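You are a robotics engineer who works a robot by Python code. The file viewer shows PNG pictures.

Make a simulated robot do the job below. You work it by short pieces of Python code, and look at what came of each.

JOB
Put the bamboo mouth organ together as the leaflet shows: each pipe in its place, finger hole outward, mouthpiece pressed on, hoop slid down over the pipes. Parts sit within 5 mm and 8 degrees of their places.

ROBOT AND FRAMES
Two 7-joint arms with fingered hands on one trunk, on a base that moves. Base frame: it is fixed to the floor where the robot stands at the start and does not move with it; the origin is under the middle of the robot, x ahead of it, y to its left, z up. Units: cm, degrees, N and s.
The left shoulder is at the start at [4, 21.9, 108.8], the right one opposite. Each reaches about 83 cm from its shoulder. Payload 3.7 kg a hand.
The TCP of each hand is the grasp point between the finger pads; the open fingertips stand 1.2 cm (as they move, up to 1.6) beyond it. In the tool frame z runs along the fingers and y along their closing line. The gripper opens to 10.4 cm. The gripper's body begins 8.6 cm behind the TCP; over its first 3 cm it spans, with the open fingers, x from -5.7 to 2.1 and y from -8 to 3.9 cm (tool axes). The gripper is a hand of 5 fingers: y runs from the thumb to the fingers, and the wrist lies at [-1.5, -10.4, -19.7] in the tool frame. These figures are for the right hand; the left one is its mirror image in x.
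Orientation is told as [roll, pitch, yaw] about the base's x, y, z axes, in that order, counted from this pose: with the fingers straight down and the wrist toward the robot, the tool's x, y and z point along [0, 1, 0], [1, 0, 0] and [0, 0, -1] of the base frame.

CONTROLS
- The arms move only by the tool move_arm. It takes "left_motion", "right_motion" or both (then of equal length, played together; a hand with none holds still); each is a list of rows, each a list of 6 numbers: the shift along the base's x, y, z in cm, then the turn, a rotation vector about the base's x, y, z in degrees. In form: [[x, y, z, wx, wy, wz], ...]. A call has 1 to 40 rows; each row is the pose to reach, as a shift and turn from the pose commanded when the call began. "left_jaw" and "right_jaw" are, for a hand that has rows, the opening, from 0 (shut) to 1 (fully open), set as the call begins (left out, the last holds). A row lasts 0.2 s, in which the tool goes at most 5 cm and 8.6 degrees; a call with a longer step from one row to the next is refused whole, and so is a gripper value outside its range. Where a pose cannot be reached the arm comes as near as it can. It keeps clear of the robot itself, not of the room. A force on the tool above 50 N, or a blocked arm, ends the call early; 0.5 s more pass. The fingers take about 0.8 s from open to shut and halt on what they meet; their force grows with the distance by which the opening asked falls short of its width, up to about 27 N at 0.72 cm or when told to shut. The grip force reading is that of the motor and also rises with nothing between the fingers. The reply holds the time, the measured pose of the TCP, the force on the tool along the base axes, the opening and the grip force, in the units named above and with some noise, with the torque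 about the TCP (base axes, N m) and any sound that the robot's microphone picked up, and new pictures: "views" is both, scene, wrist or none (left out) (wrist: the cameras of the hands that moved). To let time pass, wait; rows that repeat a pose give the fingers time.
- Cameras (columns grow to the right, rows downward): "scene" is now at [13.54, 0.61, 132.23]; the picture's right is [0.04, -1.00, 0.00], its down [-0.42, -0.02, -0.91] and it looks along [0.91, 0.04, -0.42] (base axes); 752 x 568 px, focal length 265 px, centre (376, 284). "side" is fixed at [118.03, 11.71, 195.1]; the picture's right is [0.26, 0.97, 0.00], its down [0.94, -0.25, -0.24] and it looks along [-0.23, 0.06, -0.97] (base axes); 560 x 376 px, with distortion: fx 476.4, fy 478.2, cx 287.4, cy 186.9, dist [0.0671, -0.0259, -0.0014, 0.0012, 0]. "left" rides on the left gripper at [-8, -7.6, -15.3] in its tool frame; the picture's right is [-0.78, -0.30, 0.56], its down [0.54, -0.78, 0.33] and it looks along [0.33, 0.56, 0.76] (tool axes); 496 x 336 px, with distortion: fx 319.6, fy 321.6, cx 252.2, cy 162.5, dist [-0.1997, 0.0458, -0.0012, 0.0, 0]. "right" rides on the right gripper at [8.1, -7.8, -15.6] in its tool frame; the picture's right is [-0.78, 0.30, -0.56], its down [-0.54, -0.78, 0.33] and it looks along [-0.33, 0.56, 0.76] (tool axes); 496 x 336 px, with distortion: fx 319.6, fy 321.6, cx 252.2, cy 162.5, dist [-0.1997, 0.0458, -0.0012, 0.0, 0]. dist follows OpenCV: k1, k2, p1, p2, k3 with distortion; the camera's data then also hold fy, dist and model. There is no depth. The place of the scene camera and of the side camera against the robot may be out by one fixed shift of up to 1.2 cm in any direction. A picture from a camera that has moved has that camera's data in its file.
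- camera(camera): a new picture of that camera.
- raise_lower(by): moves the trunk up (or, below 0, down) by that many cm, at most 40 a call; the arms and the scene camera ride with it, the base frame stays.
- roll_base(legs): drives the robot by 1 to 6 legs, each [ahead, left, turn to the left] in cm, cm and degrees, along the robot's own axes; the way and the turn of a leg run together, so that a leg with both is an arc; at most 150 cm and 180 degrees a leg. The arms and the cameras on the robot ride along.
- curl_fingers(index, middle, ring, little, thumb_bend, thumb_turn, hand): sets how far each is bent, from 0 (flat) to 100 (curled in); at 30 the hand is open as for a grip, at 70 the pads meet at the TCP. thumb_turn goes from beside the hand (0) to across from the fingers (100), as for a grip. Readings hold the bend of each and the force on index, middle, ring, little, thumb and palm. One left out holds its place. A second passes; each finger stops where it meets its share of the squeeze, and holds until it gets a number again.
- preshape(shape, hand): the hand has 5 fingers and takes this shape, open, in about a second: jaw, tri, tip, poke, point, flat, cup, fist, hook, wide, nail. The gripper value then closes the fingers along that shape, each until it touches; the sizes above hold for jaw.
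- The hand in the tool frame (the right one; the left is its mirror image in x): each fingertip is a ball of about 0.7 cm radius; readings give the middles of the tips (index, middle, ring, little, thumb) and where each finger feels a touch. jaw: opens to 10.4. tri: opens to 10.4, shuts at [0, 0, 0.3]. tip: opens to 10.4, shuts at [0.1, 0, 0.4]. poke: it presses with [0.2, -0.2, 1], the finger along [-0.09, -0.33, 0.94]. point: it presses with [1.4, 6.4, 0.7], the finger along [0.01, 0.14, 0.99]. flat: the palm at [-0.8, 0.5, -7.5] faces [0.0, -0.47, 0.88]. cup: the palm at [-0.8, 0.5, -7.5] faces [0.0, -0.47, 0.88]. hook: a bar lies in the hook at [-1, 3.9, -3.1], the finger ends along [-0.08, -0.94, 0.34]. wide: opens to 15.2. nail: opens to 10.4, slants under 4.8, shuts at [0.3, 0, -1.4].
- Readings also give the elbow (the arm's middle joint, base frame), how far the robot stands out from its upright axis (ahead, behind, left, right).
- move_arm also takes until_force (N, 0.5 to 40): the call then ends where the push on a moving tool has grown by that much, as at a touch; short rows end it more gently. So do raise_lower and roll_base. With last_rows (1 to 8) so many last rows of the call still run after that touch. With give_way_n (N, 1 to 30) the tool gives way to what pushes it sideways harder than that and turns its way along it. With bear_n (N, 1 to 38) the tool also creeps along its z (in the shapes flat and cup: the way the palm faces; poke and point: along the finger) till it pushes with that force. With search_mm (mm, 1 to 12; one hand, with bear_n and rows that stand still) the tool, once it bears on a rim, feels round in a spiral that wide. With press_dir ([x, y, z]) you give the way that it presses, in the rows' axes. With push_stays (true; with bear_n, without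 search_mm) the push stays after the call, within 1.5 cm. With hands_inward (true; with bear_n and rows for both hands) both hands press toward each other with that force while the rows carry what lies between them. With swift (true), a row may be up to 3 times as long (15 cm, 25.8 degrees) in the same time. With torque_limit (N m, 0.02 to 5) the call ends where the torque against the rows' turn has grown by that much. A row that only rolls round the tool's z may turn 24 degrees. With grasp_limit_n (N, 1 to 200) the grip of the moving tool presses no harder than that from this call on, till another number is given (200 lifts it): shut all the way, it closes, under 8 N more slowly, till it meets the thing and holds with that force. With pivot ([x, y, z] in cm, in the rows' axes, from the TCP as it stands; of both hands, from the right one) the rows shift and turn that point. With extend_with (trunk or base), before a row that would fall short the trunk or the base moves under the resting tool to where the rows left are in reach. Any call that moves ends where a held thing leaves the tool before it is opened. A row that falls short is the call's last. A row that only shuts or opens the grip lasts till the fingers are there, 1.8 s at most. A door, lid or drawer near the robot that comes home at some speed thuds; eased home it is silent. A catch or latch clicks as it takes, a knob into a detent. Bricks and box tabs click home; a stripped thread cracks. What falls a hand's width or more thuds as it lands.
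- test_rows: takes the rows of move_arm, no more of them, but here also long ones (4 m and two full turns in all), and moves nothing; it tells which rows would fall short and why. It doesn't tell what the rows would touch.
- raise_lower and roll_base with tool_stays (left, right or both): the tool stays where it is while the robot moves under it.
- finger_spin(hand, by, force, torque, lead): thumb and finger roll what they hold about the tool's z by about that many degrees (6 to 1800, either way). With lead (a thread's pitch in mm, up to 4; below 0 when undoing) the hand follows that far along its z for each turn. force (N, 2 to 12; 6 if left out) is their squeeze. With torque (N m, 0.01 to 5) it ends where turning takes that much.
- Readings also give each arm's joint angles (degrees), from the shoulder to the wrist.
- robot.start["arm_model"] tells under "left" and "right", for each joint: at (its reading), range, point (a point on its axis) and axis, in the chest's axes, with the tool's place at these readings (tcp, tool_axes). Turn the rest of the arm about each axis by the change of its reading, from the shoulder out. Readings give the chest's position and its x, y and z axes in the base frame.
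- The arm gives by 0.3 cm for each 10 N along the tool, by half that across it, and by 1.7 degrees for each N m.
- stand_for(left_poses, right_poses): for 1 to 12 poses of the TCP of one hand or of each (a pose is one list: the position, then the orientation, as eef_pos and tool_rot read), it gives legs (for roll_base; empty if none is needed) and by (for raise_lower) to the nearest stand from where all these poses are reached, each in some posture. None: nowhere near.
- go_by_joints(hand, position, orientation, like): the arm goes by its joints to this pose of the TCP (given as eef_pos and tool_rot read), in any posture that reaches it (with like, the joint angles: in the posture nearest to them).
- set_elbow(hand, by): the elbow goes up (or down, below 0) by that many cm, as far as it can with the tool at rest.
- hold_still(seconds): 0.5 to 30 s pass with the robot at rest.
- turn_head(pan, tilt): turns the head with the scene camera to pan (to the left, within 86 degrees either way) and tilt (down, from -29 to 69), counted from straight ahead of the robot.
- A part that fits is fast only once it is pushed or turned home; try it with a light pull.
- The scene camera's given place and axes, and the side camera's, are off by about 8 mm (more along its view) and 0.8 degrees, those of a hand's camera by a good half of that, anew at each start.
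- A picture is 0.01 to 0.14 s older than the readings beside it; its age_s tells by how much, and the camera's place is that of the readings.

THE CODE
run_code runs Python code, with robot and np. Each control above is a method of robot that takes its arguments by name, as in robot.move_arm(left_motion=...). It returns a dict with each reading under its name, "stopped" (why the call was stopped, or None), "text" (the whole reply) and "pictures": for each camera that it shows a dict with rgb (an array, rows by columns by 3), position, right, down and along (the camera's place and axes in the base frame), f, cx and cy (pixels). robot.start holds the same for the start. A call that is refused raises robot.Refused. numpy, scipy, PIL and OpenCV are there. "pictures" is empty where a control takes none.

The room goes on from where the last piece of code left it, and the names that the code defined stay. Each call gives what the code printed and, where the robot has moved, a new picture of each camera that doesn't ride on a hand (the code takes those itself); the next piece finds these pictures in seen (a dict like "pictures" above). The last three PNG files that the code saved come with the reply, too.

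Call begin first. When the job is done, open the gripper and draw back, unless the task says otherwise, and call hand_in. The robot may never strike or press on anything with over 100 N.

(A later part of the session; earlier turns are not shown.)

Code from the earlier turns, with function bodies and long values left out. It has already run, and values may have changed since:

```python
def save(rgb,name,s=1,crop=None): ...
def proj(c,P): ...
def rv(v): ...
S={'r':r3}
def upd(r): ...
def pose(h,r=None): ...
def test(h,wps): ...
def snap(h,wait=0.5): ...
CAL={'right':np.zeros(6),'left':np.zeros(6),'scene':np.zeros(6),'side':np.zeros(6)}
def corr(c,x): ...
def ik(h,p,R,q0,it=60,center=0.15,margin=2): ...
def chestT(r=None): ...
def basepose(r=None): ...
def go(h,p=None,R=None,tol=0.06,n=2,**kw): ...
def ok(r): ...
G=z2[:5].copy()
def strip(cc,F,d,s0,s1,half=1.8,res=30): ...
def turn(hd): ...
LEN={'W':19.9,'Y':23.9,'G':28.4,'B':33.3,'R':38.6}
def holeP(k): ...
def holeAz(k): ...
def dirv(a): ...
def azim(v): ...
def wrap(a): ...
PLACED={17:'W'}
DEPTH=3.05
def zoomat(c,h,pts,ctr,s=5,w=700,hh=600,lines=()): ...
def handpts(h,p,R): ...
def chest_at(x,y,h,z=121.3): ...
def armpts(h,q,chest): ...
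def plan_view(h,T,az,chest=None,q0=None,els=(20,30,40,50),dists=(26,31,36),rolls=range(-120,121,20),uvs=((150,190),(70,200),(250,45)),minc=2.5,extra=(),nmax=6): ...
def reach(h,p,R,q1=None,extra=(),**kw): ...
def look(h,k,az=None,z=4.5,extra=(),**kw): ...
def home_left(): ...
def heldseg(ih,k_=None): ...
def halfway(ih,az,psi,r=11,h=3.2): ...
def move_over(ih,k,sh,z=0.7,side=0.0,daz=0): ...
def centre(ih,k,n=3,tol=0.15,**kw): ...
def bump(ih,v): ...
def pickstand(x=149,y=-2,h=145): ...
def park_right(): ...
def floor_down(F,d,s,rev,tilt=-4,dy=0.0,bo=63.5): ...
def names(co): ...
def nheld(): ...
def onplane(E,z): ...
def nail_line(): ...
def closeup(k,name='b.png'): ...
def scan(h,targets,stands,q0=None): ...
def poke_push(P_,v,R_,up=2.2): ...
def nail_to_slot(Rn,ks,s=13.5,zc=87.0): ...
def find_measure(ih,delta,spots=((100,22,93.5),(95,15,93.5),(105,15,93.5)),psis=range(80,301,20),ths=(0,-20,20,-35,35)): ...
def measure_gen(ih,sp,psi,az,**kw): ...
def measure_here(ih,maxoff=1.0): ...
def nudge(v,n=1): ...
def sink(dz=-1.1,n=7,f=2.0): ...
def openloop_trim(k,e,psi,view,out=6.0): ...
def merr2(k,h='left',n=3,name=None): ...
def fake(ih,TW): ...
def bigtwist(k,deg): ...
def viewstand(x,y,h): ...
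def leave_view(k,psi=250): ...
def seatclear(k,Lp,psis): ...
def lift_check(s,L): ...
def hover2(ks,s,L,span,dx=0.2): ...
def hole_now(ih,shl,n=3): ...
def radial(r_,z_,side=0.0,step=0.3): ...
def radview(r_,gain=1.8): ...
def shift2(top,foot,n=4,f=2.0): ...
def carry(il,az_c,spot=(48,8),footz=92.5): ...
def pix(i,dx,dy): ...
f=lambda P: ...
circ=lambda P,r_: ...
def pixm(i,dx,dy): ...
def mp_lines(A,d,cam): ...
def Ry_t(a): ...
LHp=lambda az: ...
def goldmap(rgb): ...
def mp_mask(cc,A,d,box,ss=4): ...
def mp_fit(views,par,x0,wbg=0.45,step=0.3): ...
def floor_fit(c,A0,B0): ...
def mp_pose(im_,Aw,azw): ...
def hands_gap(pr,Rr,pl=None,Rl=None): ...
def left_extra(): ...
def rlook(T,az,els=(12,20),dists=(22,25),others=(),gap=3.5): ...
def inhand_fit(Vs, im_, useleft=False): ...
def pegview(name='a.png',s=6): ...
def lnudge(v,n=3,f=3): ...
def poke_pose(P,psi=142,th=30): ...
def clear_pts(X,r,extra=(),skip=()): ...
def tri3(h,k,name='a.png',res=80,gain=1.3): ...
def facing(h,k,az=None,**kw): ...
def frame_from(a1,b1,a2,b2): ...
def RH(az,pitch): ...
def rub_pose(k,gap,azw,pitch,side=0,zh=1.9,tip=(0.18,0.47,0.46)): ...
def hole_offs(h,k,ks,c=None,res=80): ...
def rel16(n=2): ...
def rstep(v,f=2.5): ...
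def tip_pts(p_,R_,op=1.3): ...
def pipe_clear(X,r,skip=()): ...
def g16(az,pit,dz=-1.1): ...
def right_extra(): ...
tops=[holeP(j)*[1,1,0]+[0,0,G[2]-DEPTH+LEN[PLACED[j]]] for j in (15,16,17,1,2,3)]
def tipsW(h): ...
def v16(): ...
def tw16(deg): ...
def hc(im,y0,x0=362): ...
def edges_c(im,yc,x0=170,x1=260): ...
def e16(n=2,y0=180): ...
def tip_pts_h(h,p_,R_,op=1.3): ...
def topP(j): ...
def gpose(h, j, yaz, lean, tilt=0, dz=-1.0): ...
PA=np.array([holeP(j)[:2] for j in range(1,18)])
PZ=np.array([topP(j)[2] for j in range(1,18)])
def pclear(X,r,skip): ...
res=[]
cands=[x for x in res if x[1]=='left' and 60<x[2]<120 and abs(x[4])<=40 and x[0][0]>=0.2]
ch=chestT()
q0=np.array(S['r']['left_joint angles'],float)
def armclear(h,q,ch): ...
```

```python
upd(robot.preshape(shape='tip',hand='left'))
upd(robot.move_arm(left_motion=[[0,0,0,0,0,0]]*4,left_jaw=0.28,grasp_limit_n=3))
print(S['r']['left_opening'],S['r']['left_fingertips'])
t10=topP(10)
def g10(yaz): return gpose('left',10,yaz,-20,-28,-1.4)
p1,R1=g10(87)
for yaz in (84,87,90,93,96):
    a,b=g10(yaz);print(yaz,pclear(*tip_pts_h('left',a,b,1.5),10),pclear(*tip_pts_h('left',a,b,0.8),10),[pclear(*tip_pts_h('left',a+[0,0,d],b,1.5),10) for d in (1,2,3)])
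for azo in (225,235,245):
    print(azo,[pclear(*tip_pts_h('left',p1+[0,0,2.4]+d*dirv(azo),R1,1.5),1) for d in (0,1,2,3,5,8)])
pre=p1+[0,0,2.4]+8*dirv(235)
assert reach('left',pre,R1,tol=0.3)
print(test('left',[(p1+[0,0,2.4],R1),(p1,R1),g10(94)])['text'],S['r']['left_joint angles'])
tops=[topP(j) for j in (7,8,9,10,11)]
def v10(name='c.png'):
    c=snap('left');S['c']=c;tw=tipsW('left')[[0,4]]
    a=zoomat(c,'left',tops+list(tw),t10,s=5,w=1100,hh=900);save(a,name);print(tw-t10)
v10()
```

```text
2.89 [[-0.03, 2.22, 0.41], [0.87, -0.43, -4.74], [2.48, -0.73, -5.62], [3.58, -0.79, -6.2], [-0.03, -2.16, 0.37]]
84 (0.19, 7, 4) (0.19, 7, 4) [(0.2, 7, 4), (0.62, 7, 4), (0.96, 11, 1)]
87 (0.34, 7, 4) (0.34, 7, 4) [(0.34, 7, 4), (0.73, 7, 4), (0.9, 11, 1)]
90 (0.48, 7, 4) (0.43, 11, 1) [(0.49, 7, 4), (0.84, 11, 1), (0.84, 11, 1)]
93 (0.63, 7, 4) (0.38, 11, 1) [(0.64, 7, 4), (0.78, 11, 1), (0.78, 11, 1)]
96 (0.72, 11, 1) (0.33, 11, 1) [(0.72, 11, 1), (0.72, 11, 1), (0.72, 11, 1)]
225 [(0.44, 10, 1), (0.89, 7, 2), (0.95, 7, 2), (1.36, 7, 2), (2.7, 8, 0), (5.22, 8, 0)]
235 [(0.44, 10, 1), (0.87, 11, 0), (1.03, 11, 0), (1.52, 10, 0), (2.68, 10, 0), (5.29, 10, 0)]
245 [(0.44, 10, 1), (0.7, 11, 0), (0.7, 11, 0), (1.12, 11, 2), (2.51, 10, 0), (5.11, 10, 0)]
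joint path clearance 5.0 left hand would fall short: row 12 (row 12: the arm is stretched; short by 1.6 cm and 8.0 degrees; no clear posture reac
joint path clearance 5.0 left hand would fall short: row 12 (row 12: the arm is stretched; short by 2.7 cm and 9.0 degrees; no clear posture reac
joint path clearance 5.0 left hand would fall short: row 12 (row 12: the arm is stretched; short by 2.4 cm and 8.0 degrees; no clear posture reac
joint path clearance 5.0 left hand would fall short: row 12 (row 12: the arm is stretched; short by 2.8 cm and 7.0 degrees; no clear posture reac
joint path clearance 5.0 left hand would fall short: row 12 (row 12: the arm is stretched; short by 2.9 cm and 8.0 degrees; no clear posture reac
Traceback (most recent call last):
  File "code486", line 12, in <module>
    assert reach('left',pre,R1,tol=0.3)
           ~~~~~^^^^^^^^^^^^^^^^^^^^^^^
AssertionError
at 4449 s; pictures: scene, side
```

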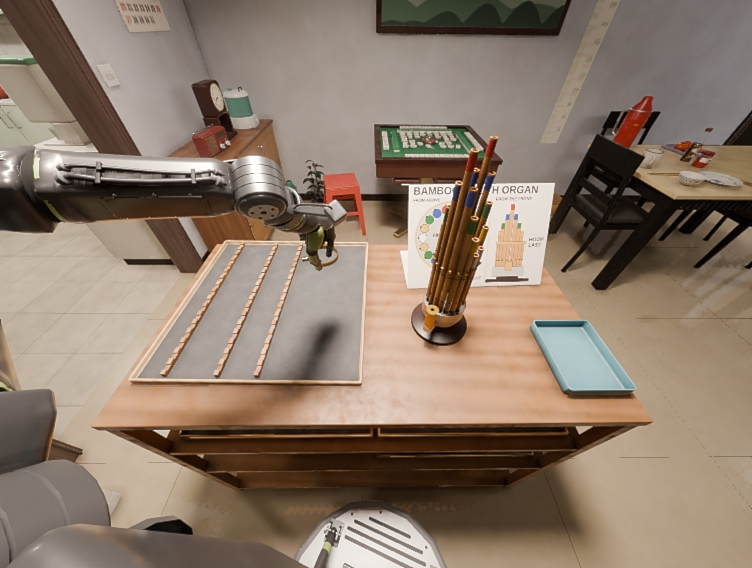

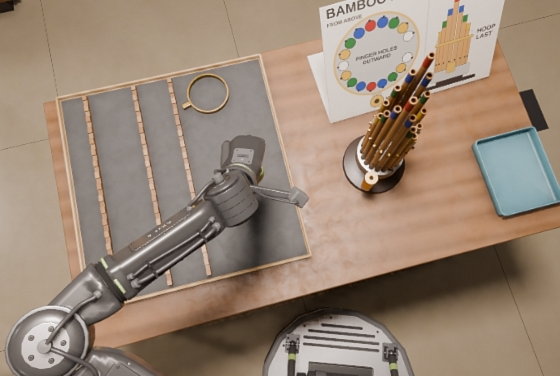

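```python
p,R=pose('left');tg=p+[4,-14,3]
assert test('left',[(tg,R)])['text'].startswith('every');ok(go('left',tg,R,tol=1.5))
turn(146);print(basepose(),pose('left')[0])
p1,R1=g10(89)
pre=p1+[0,0,2.4]+3*dirv(238)+4*dirv(270)
assert reach('left',pre,R1,tol=0.3)
print(test('left',[(p1+[0,0,2.4]+3*dirv(238),R1),(p1+[0,0,2.4],R1),(p1,R1),g10(96)])['text'],S['r']['left_joint angles'])
tops=[topP(j) for j in (7,8,9,10,11)]
def v10(name='c.png'):
    c=snap('left');S['c']=c;tw=tipsW('left')[[0,4]]
    a=zoomat(c,'left',tops+list(tw),t10,s=5,w=1100,hh=900);save(a,name);print(tw-t10)
v10();save(S['c']['rgb'],'a.png',2)
```

```text
[148.84  21.7  145.9 ] [ 91.98  12.3  107.91]
path clearance 4.0 margin 6
every row is in reach
left fingertips at the last pose, as now bent (base frame): [[90.0, 38.9, 112.1], [87.9, 34.3, 114.9], [86.1, 33.7, 115.0], [84.9, 33.4, 115.1], [90.3, 35.0, 110.1]] [94.7, 57.5, -92.0, 64.7, 156.5, -70.1, -59.0]
[[-1.51 -4.31  2.13]
 [-1.58 -8.2   0.11]]
at 4456 s; pictures: scene, side, c.png, a.png
```

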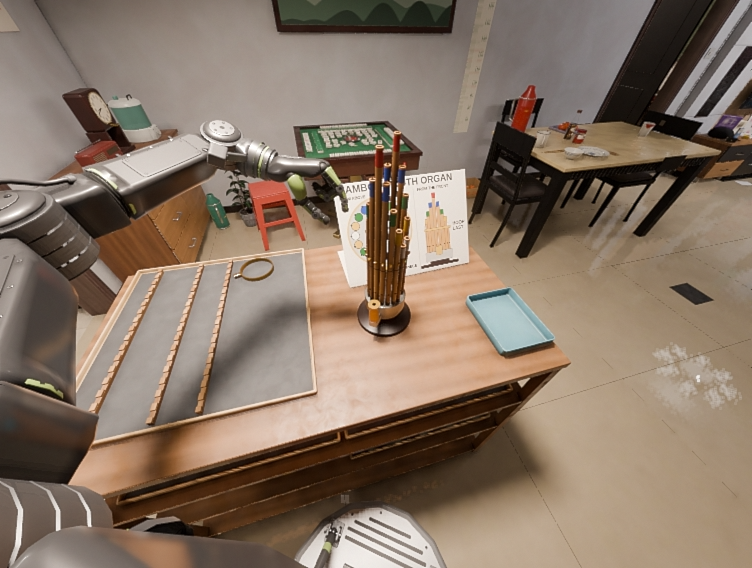

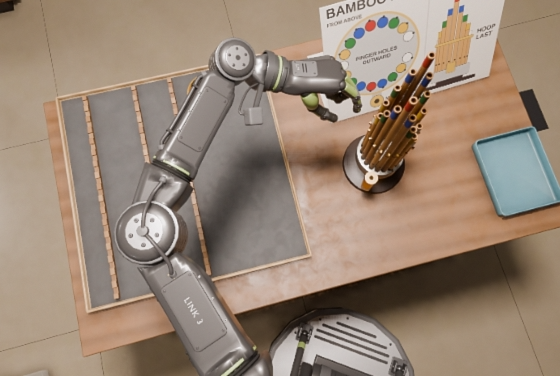

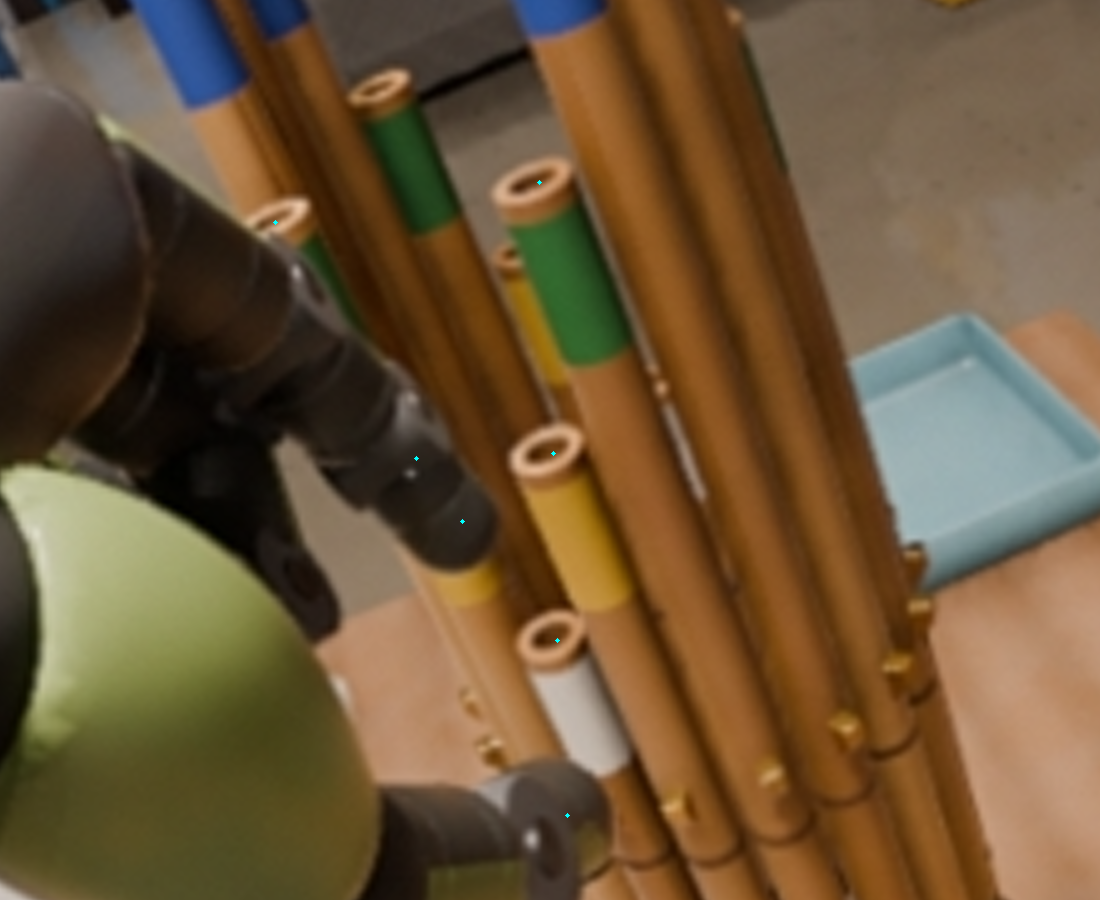

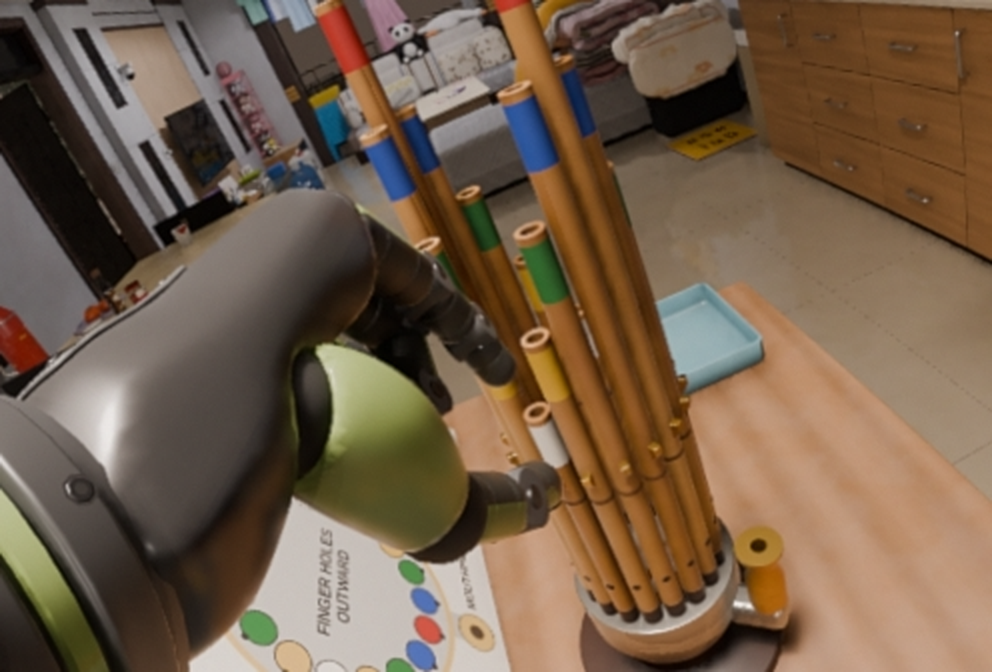

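```python
r=go('left',p1+[0,0,2.4],R1,via=[(p1+[0,0,2.4]+3*dirv(238),R1)],step=0.6,until_force=2.0,tol=0.1)
print(r['stopped'],pose('left')[0]-p1,r['left_finger forces'],r['left_joint angles'])
v10()
def side_zoom(name='b.png'):
    c2=robot.camera(camera='side')['pictures']['side'];u,v=proj(c2,t10)[0];save(c2['rgb'],name,7,crop=(int(u-70),int(v-55),int(u+60),int(v+55)))
side_zoom()
```

```text
None [ 0.04 -0.17  2.34] [0.0, 0.0, 0.0, 0.0, 0.0, 0.0] [88.4, 50.6, -78.3, 65.7, 145.5, -66.3, -49.4]
[[ 0.03  1.93  1.97]
 [-0.04 -1.96 -0.05]]
at 4461 s; pictures: scene, side, c.png, b.png
```

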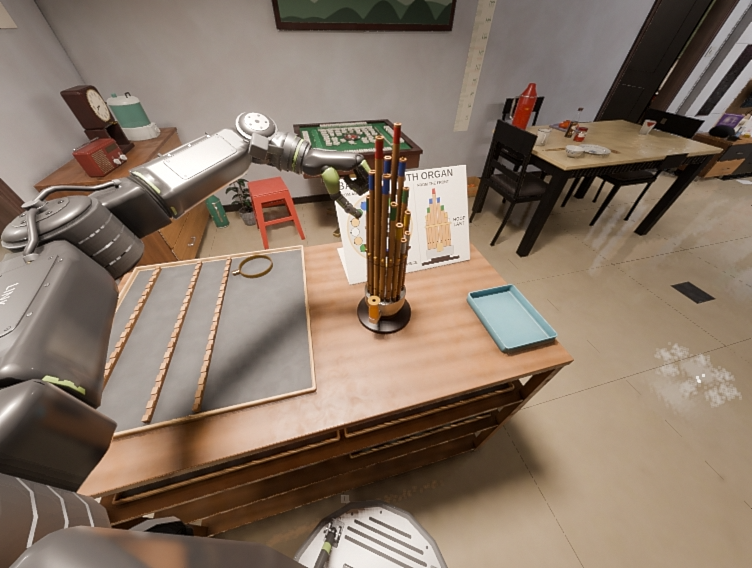

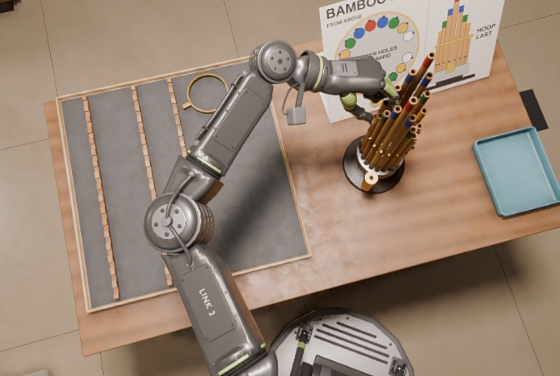

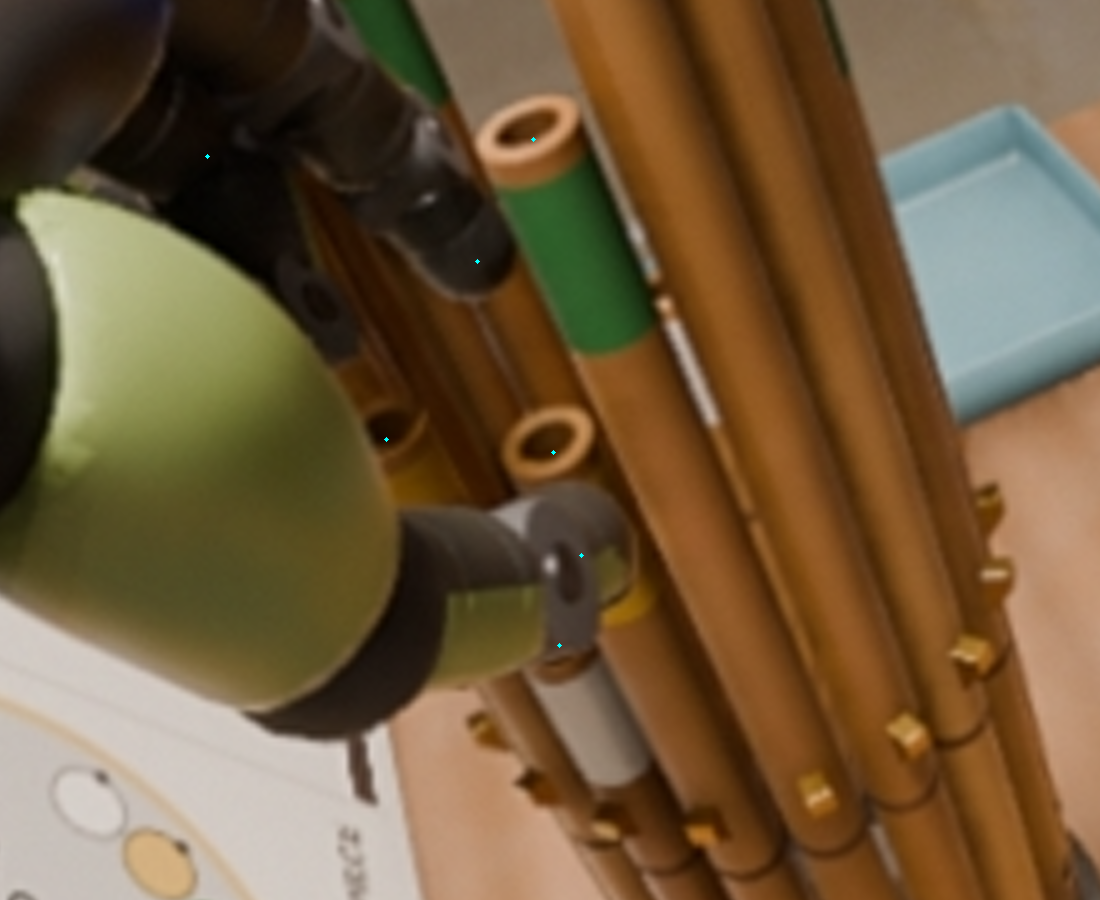

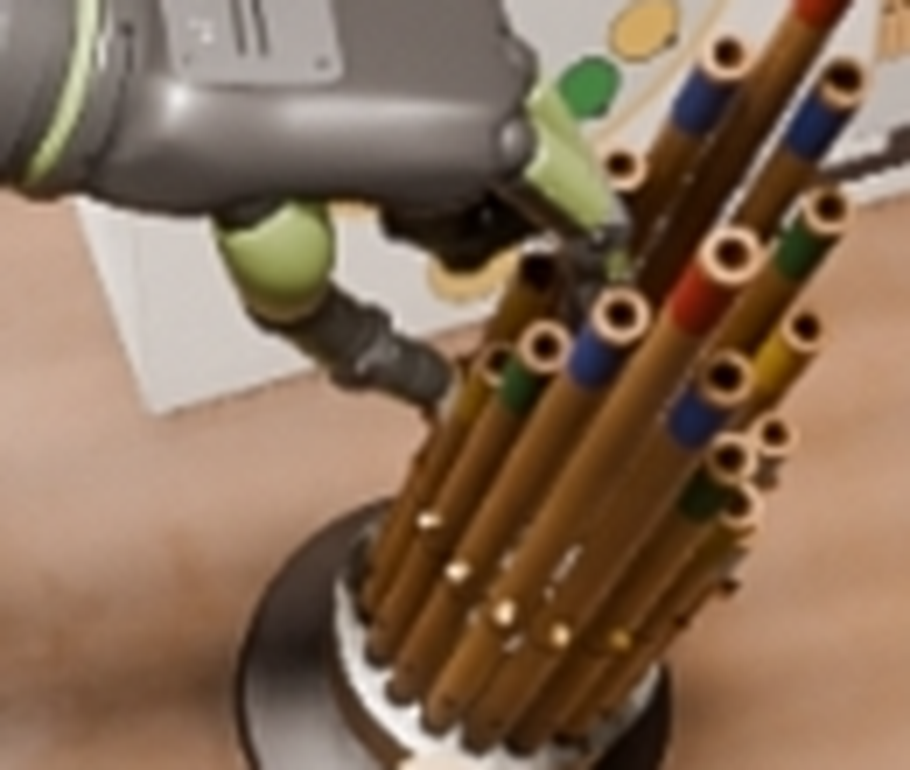

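```python
r=go('left',p1+[0,-0.05,0],R1,step=0.3,until_force=1.5,tol=0.1)
print(r['stopped'],pose('left')[0]-p1,r['left_finger forces'],r['left_joint angles'])
v10();side_zoom()
def lugstrip(k=10,res=80):
    c=snap('left');cc=corr(c,CAL['left']);F=holeP(k)-[0,0,DEPTH];im,n,v,D=strip(cc,F,np.array([0,0,1.]),1.0,16,2.3,res);print(round(wrap(holeAz(k)-azim(cc['position']-holeP(k))),1));return np.clip(im*1.3,0,255).astype(np.uint8)
l0=lugstrip();save(l0,'a.png')
```

```text
None [ 0.02  0.03 -0.01] [0.0, 0.0, 0.0, 0.0, 0.0, 0.0] [84.9, 50.9, -77.4, 66.6, 145.3, -64.5, -51.5]
[[ 0.    2.13 -0.39]
 [-0.05 -1.75 -2.42]]
-23.0
at 4466 s; pictures: scene, side, c.png, b.png, a.png
```

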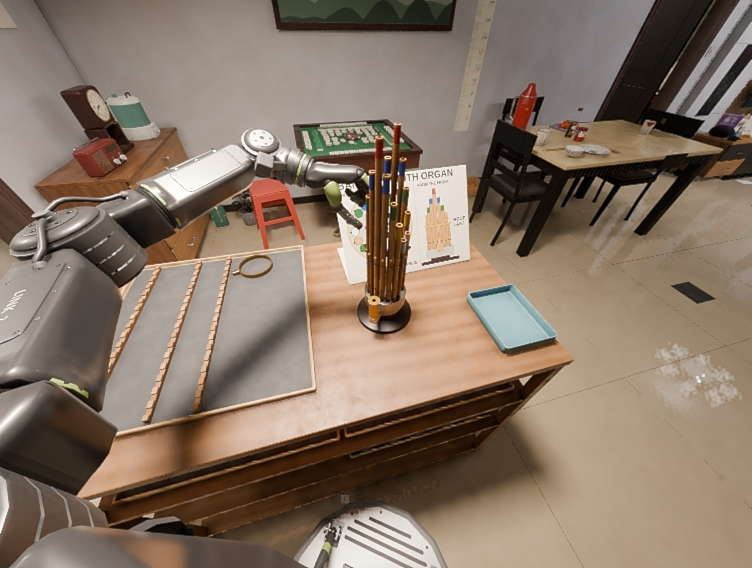

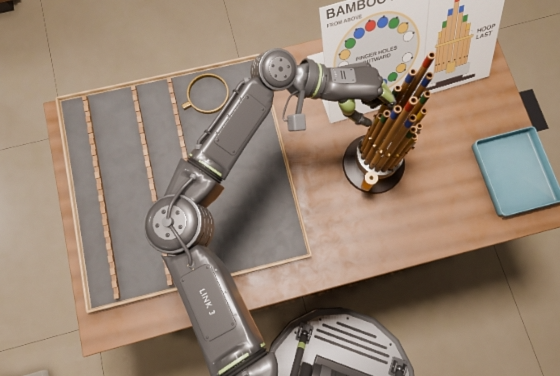

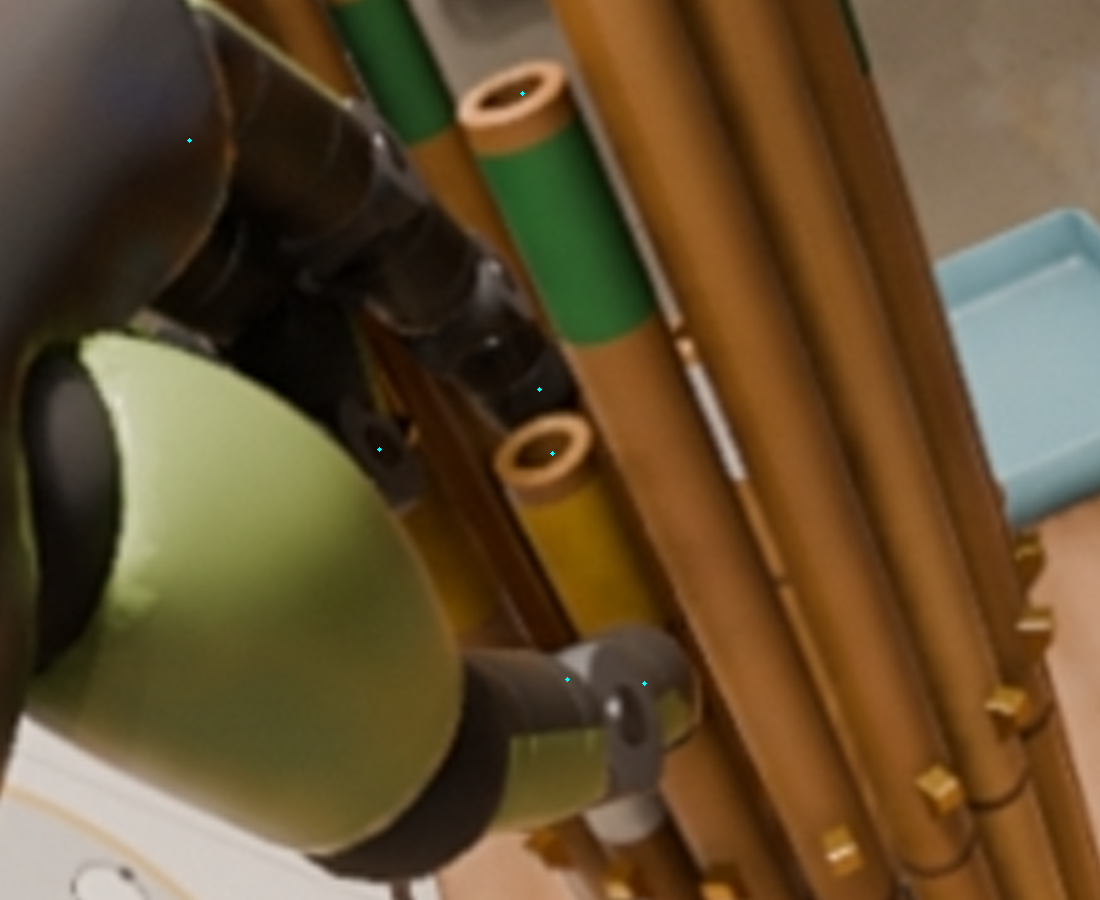

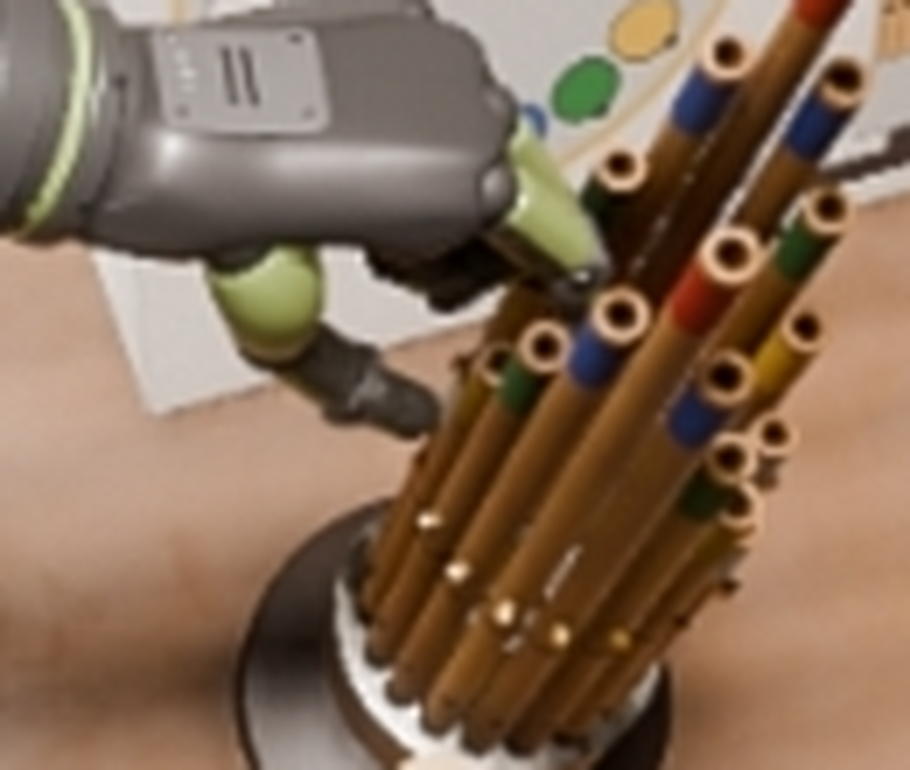

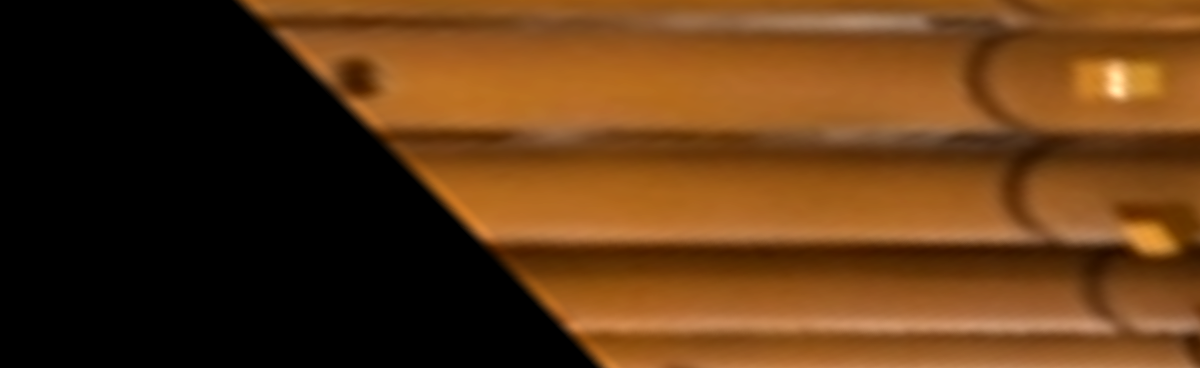

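```python
def lugstrip(k=10,res=80):
    c=snap('left');cc=corr(c,CAL['left']);F=holeP(k)-[0,0,DEPTH];im,n,v,D=strip(cc,F,np.array([0,0,1.]),12.5,17.5,2.3,res);print(round(wrap(holeAz(k)-azim(cc['position']-holeP(k))),1));return np.clip(im*1.3,0,255).astype(np.uint8)
def ln(v,n=3): 
    r=upd(robot.move_arm(left_motion=[[float(x*min(1,(i+1)/n)) for x in v]+[0,0,0] for i in range(n+1)],until_force=2));return r
ln([-0.05,-0.15,-0.2]);l0=lugstrip()
r=upd(robot.move_arm(left_motion=[[0,0,0,0,0,0]]*9,left_jaw=0.0,grasp_limit_n=3))
print(r['stopped'],r['left_opening'],r['left_finger forces'],r.get('left_touch'),r['left_fingertips'],r['left_mean force'])
l1=lugstrip();v10();save(np.hstack([l0,l1]),'a.png',1.5)
```

```text
-22.5
None 0.53 [4.5, 0.0, 0.1, 0.0, 4.5, 0.0] [[-0.19, 0.65, 0.03], None, None, None, [-0.13, -0.89, 0.55]] [[-0.1, 1.02, 0.44], [0.85, -0.37, -5.15], [2.51, -0.65, -6.05], [3.61, -0.7, -6.61], [0.03, -1.43, 0.29]] [0.13, -0.22, 0.42]
-22.5
[[-0.24  0.84 -1.16]
 [-0.44 -1.36 -2.23]]
at 4471 s; pictures: scene, side, c.png, a.png
```

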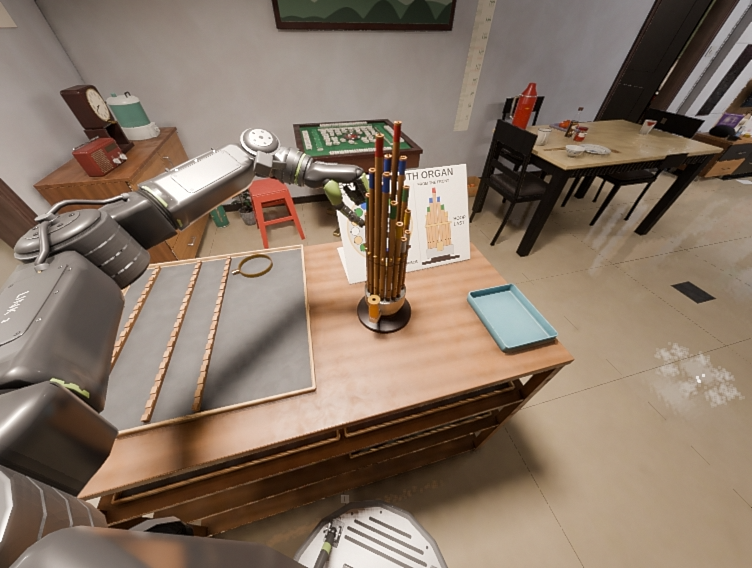

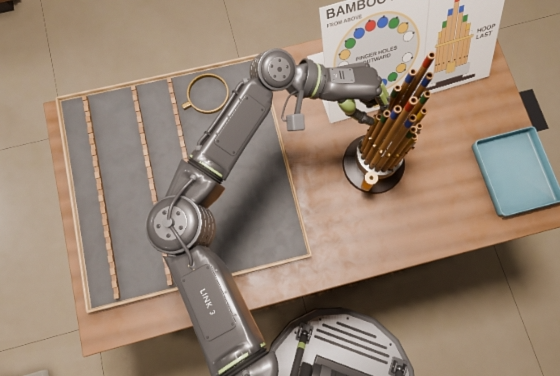

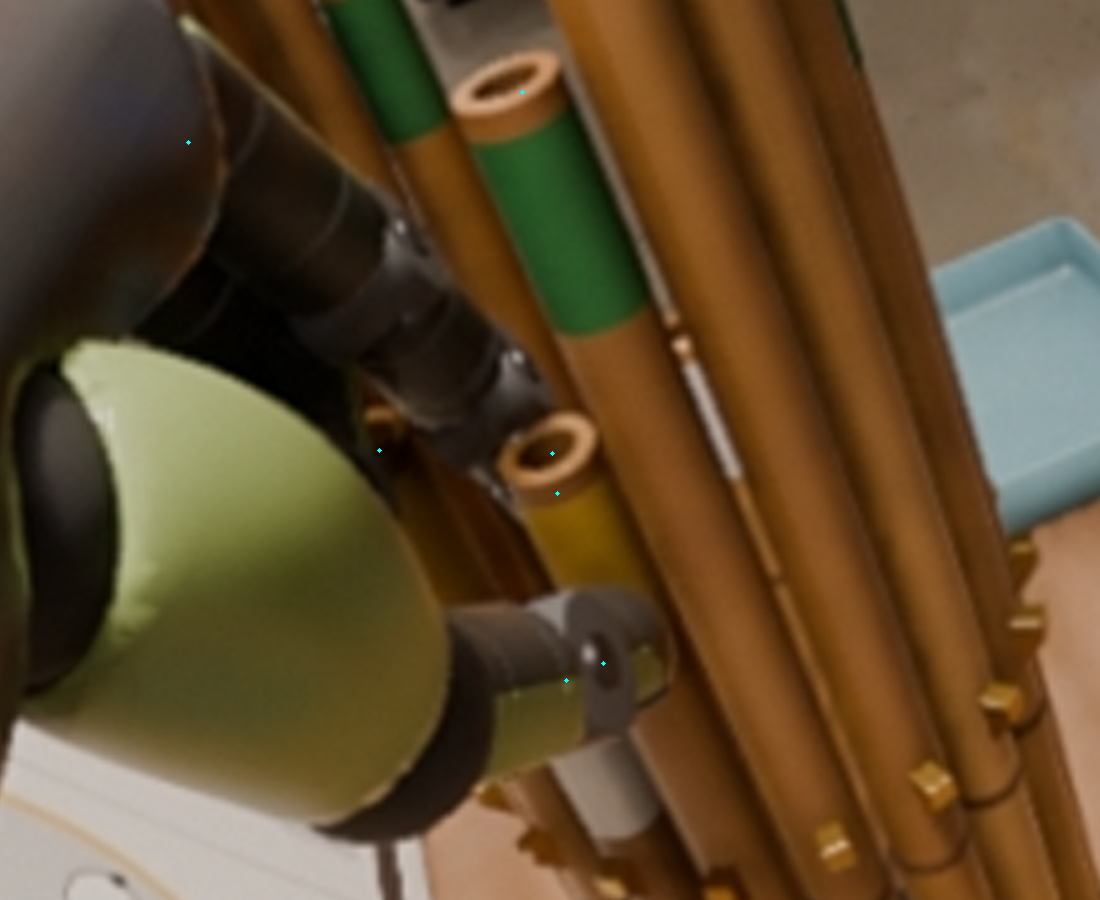

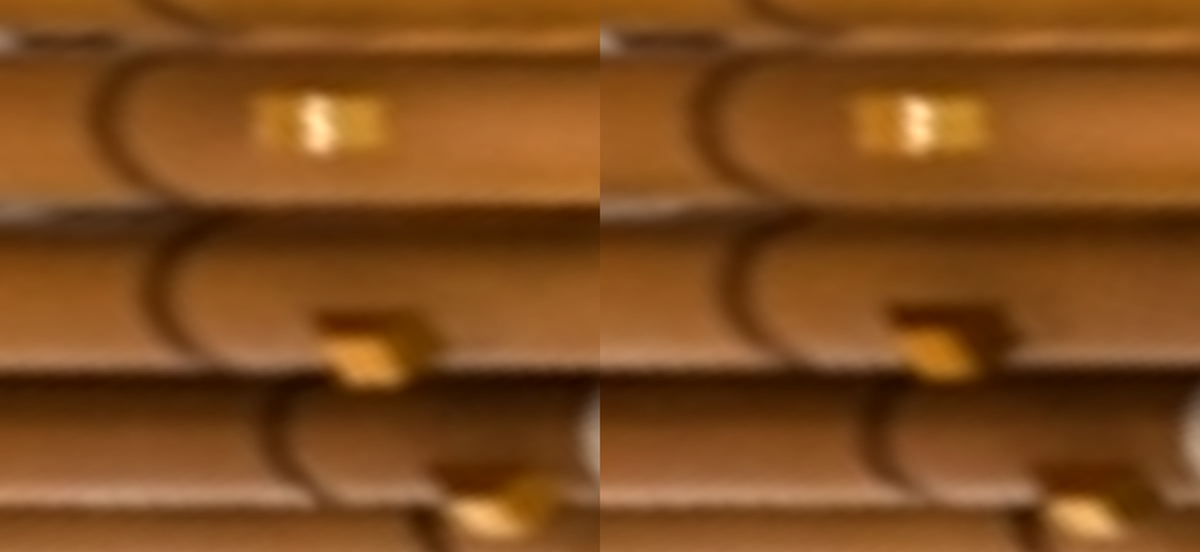

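```python
def twl(deg):
    p,R=pose('left');pv=R@[-0.1,-0.12,0.3];n=max(2,int(abs(deg)/2)+1)
    rows=[[0,0,0,0,0,float(deg*(i+1)/n)] for i in range(n)];rows+=[rows[-1]]*2
    r=upd(robot.move_arm(left_motion=rows,pivot=[float(x) for x in pv],until_force=3))
    print(r['stopped'],r['left_finger forces'],r.get('left_touch'),r.get('left_mean force'))
twl(5.5);l2=lugstrip();v10()
r=upd(robot.move_arm(left_motion=[[0,0,0,0,0,0]]*6,left_jaw=0.28))
l3=lugstrip();save(np.hstack([l0,l2,l3]),'a.png',1.2)
```

```text
None [4.5, 0.0, 0.0, 0.0, 4.3, 0.0] [[-0.19, 0.66, 0.27], None, None, None, [-0.13, -0.94, 0.6]] [-0.06, -0.15, 1.05]
-27.9
[[-0.24  0.85 -1.12]
 [-0.24 -1.36 -2.19]]
-27.9
at 4477 s; pictures: scene, side, c.png, a.png
```

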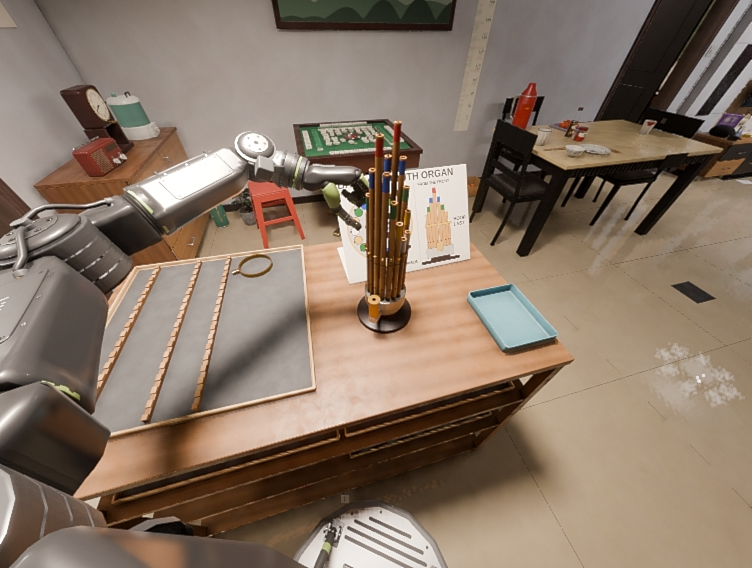

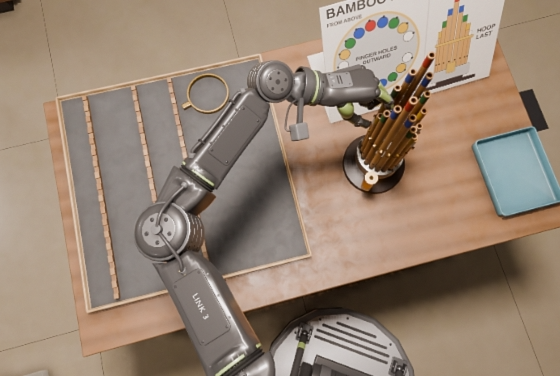

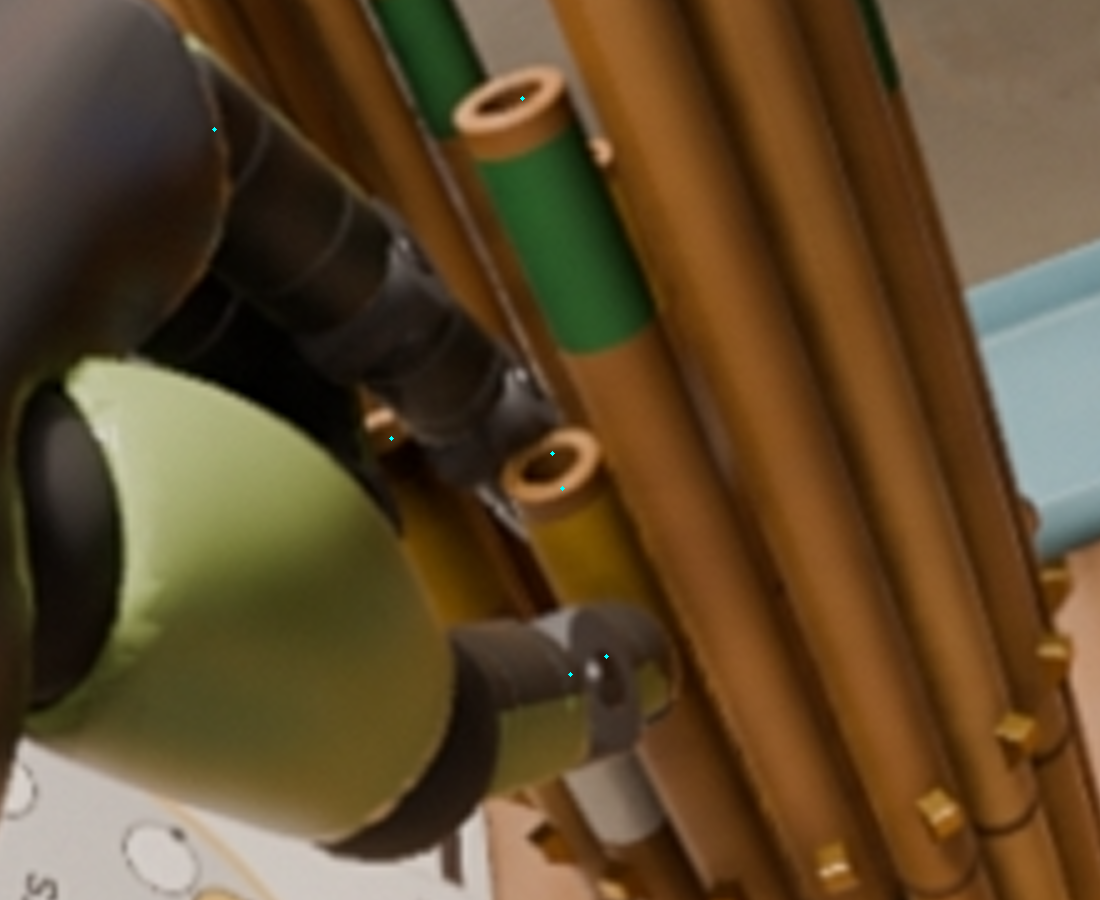

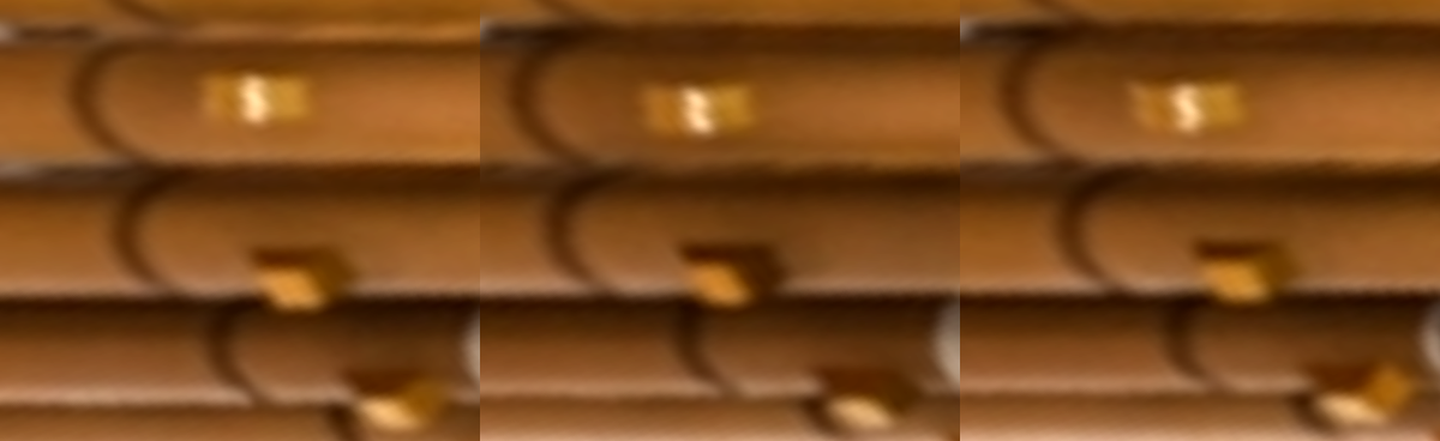

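```python
def out10():
    pc,Rc=pose('left');wps=[(pc+[0.1,0.15,2.6],Rc),(pc+[0,0,2.6]+3*dirv(238),Rc),(pc+[0,0,2.6]+3*dirv(238)+5*dirv(275),Rc)]
    assert test('left',wps)['text'].startswith('every')
    r=go('left',*wps[2],via=wps[:2],step=0.6,until_force=2.0,tol=0.6);print(r['stopped'])
out10()
xs=plan_view('left',holeP(10)+[0,0,7],holeAz(10),els=(10,20,30),dists=(22,25),rolls=range(-120,161,20),uvs=((250,45),(150,190),(70,200),(380,60)),nmax=8)
print([(x['el'],x['dist'],x['roll'],x['uv'],round(x['mg']),round(x['c'],1),np.round(x['q'])) for x in xs])
```

```text
None
[(20, 22, 60, (380, 60), 52, np.float64(2.9), array([  73.,   45.,  -69.,   65.,   97.,  -62., -120.])), (20, 22, -60, (70, 200), 34, np.float64(3.4), array([ 49.,  34., -25.,  36., 123., -66., -40.])), (10, 22, 80, (380, 60), 38, np.float64(3.4), array([  61.,   52.,  -59.,   76.,  100.,  -45., -134.])), (10, 22, 60, (250, 45), 40, np.float64(3.4), array([  56.,   43.,  -38.,   60.,  114.,  -67., -132.])), (20, 22, 40, (250, 45), 41, np.float64(3.8), array([  69.,   39.,  -53.,   47.,  112.,  -74., -114.])), (20, 22, 80, (380, 60), 47, np.float64(3.0), array([  71.,   51.,  -69.,   78.,   92.,  -49., -125.])), (10, 22, 40, (250, 45), 40, np.float64(3.6), array([  63.,   37.,  -42.,   43.,  115.,  -75., -122.])), (20, 22, -80, (70, 200), 39, np.float64(3.3), array([ 41.,  42., -31.,  51., 125., -56., -15.]))]
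at 4481 s; pictures: scene, side
```

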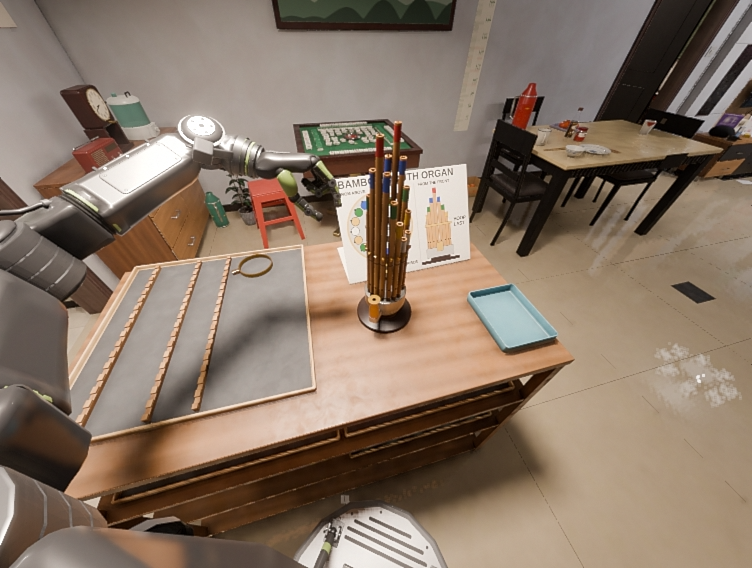

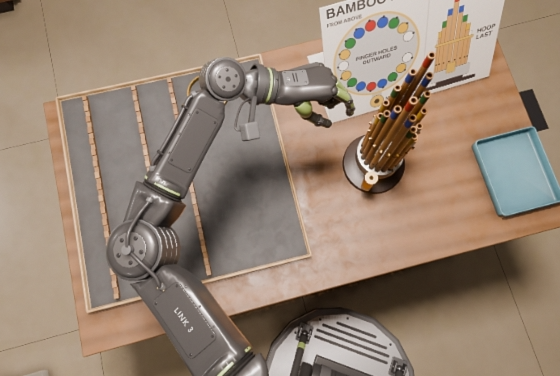

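```python
look('left',10,None,z=7,els=(20,30),dists=(24,),rolls=(-60,-40,-20,0,20),uvs=((70,200),(250,45)),minc=4)
im=tri3('left',10,'a.png',gain=1.1);save(S['c']['rgb'],'b.png',1.5)
```

```text
path clearance 4.4 margin 12
look left 10 252.59505429562552 20 24 (70, 200) -60 [51.4, 41.1, -40.7, 38.4, 139.9, -63.1, -41.9]
10 {9: -23.8, 10: -0.3, 11: 23.2}
at 4485 s; pictures: scene, side, a.png, b.png
```

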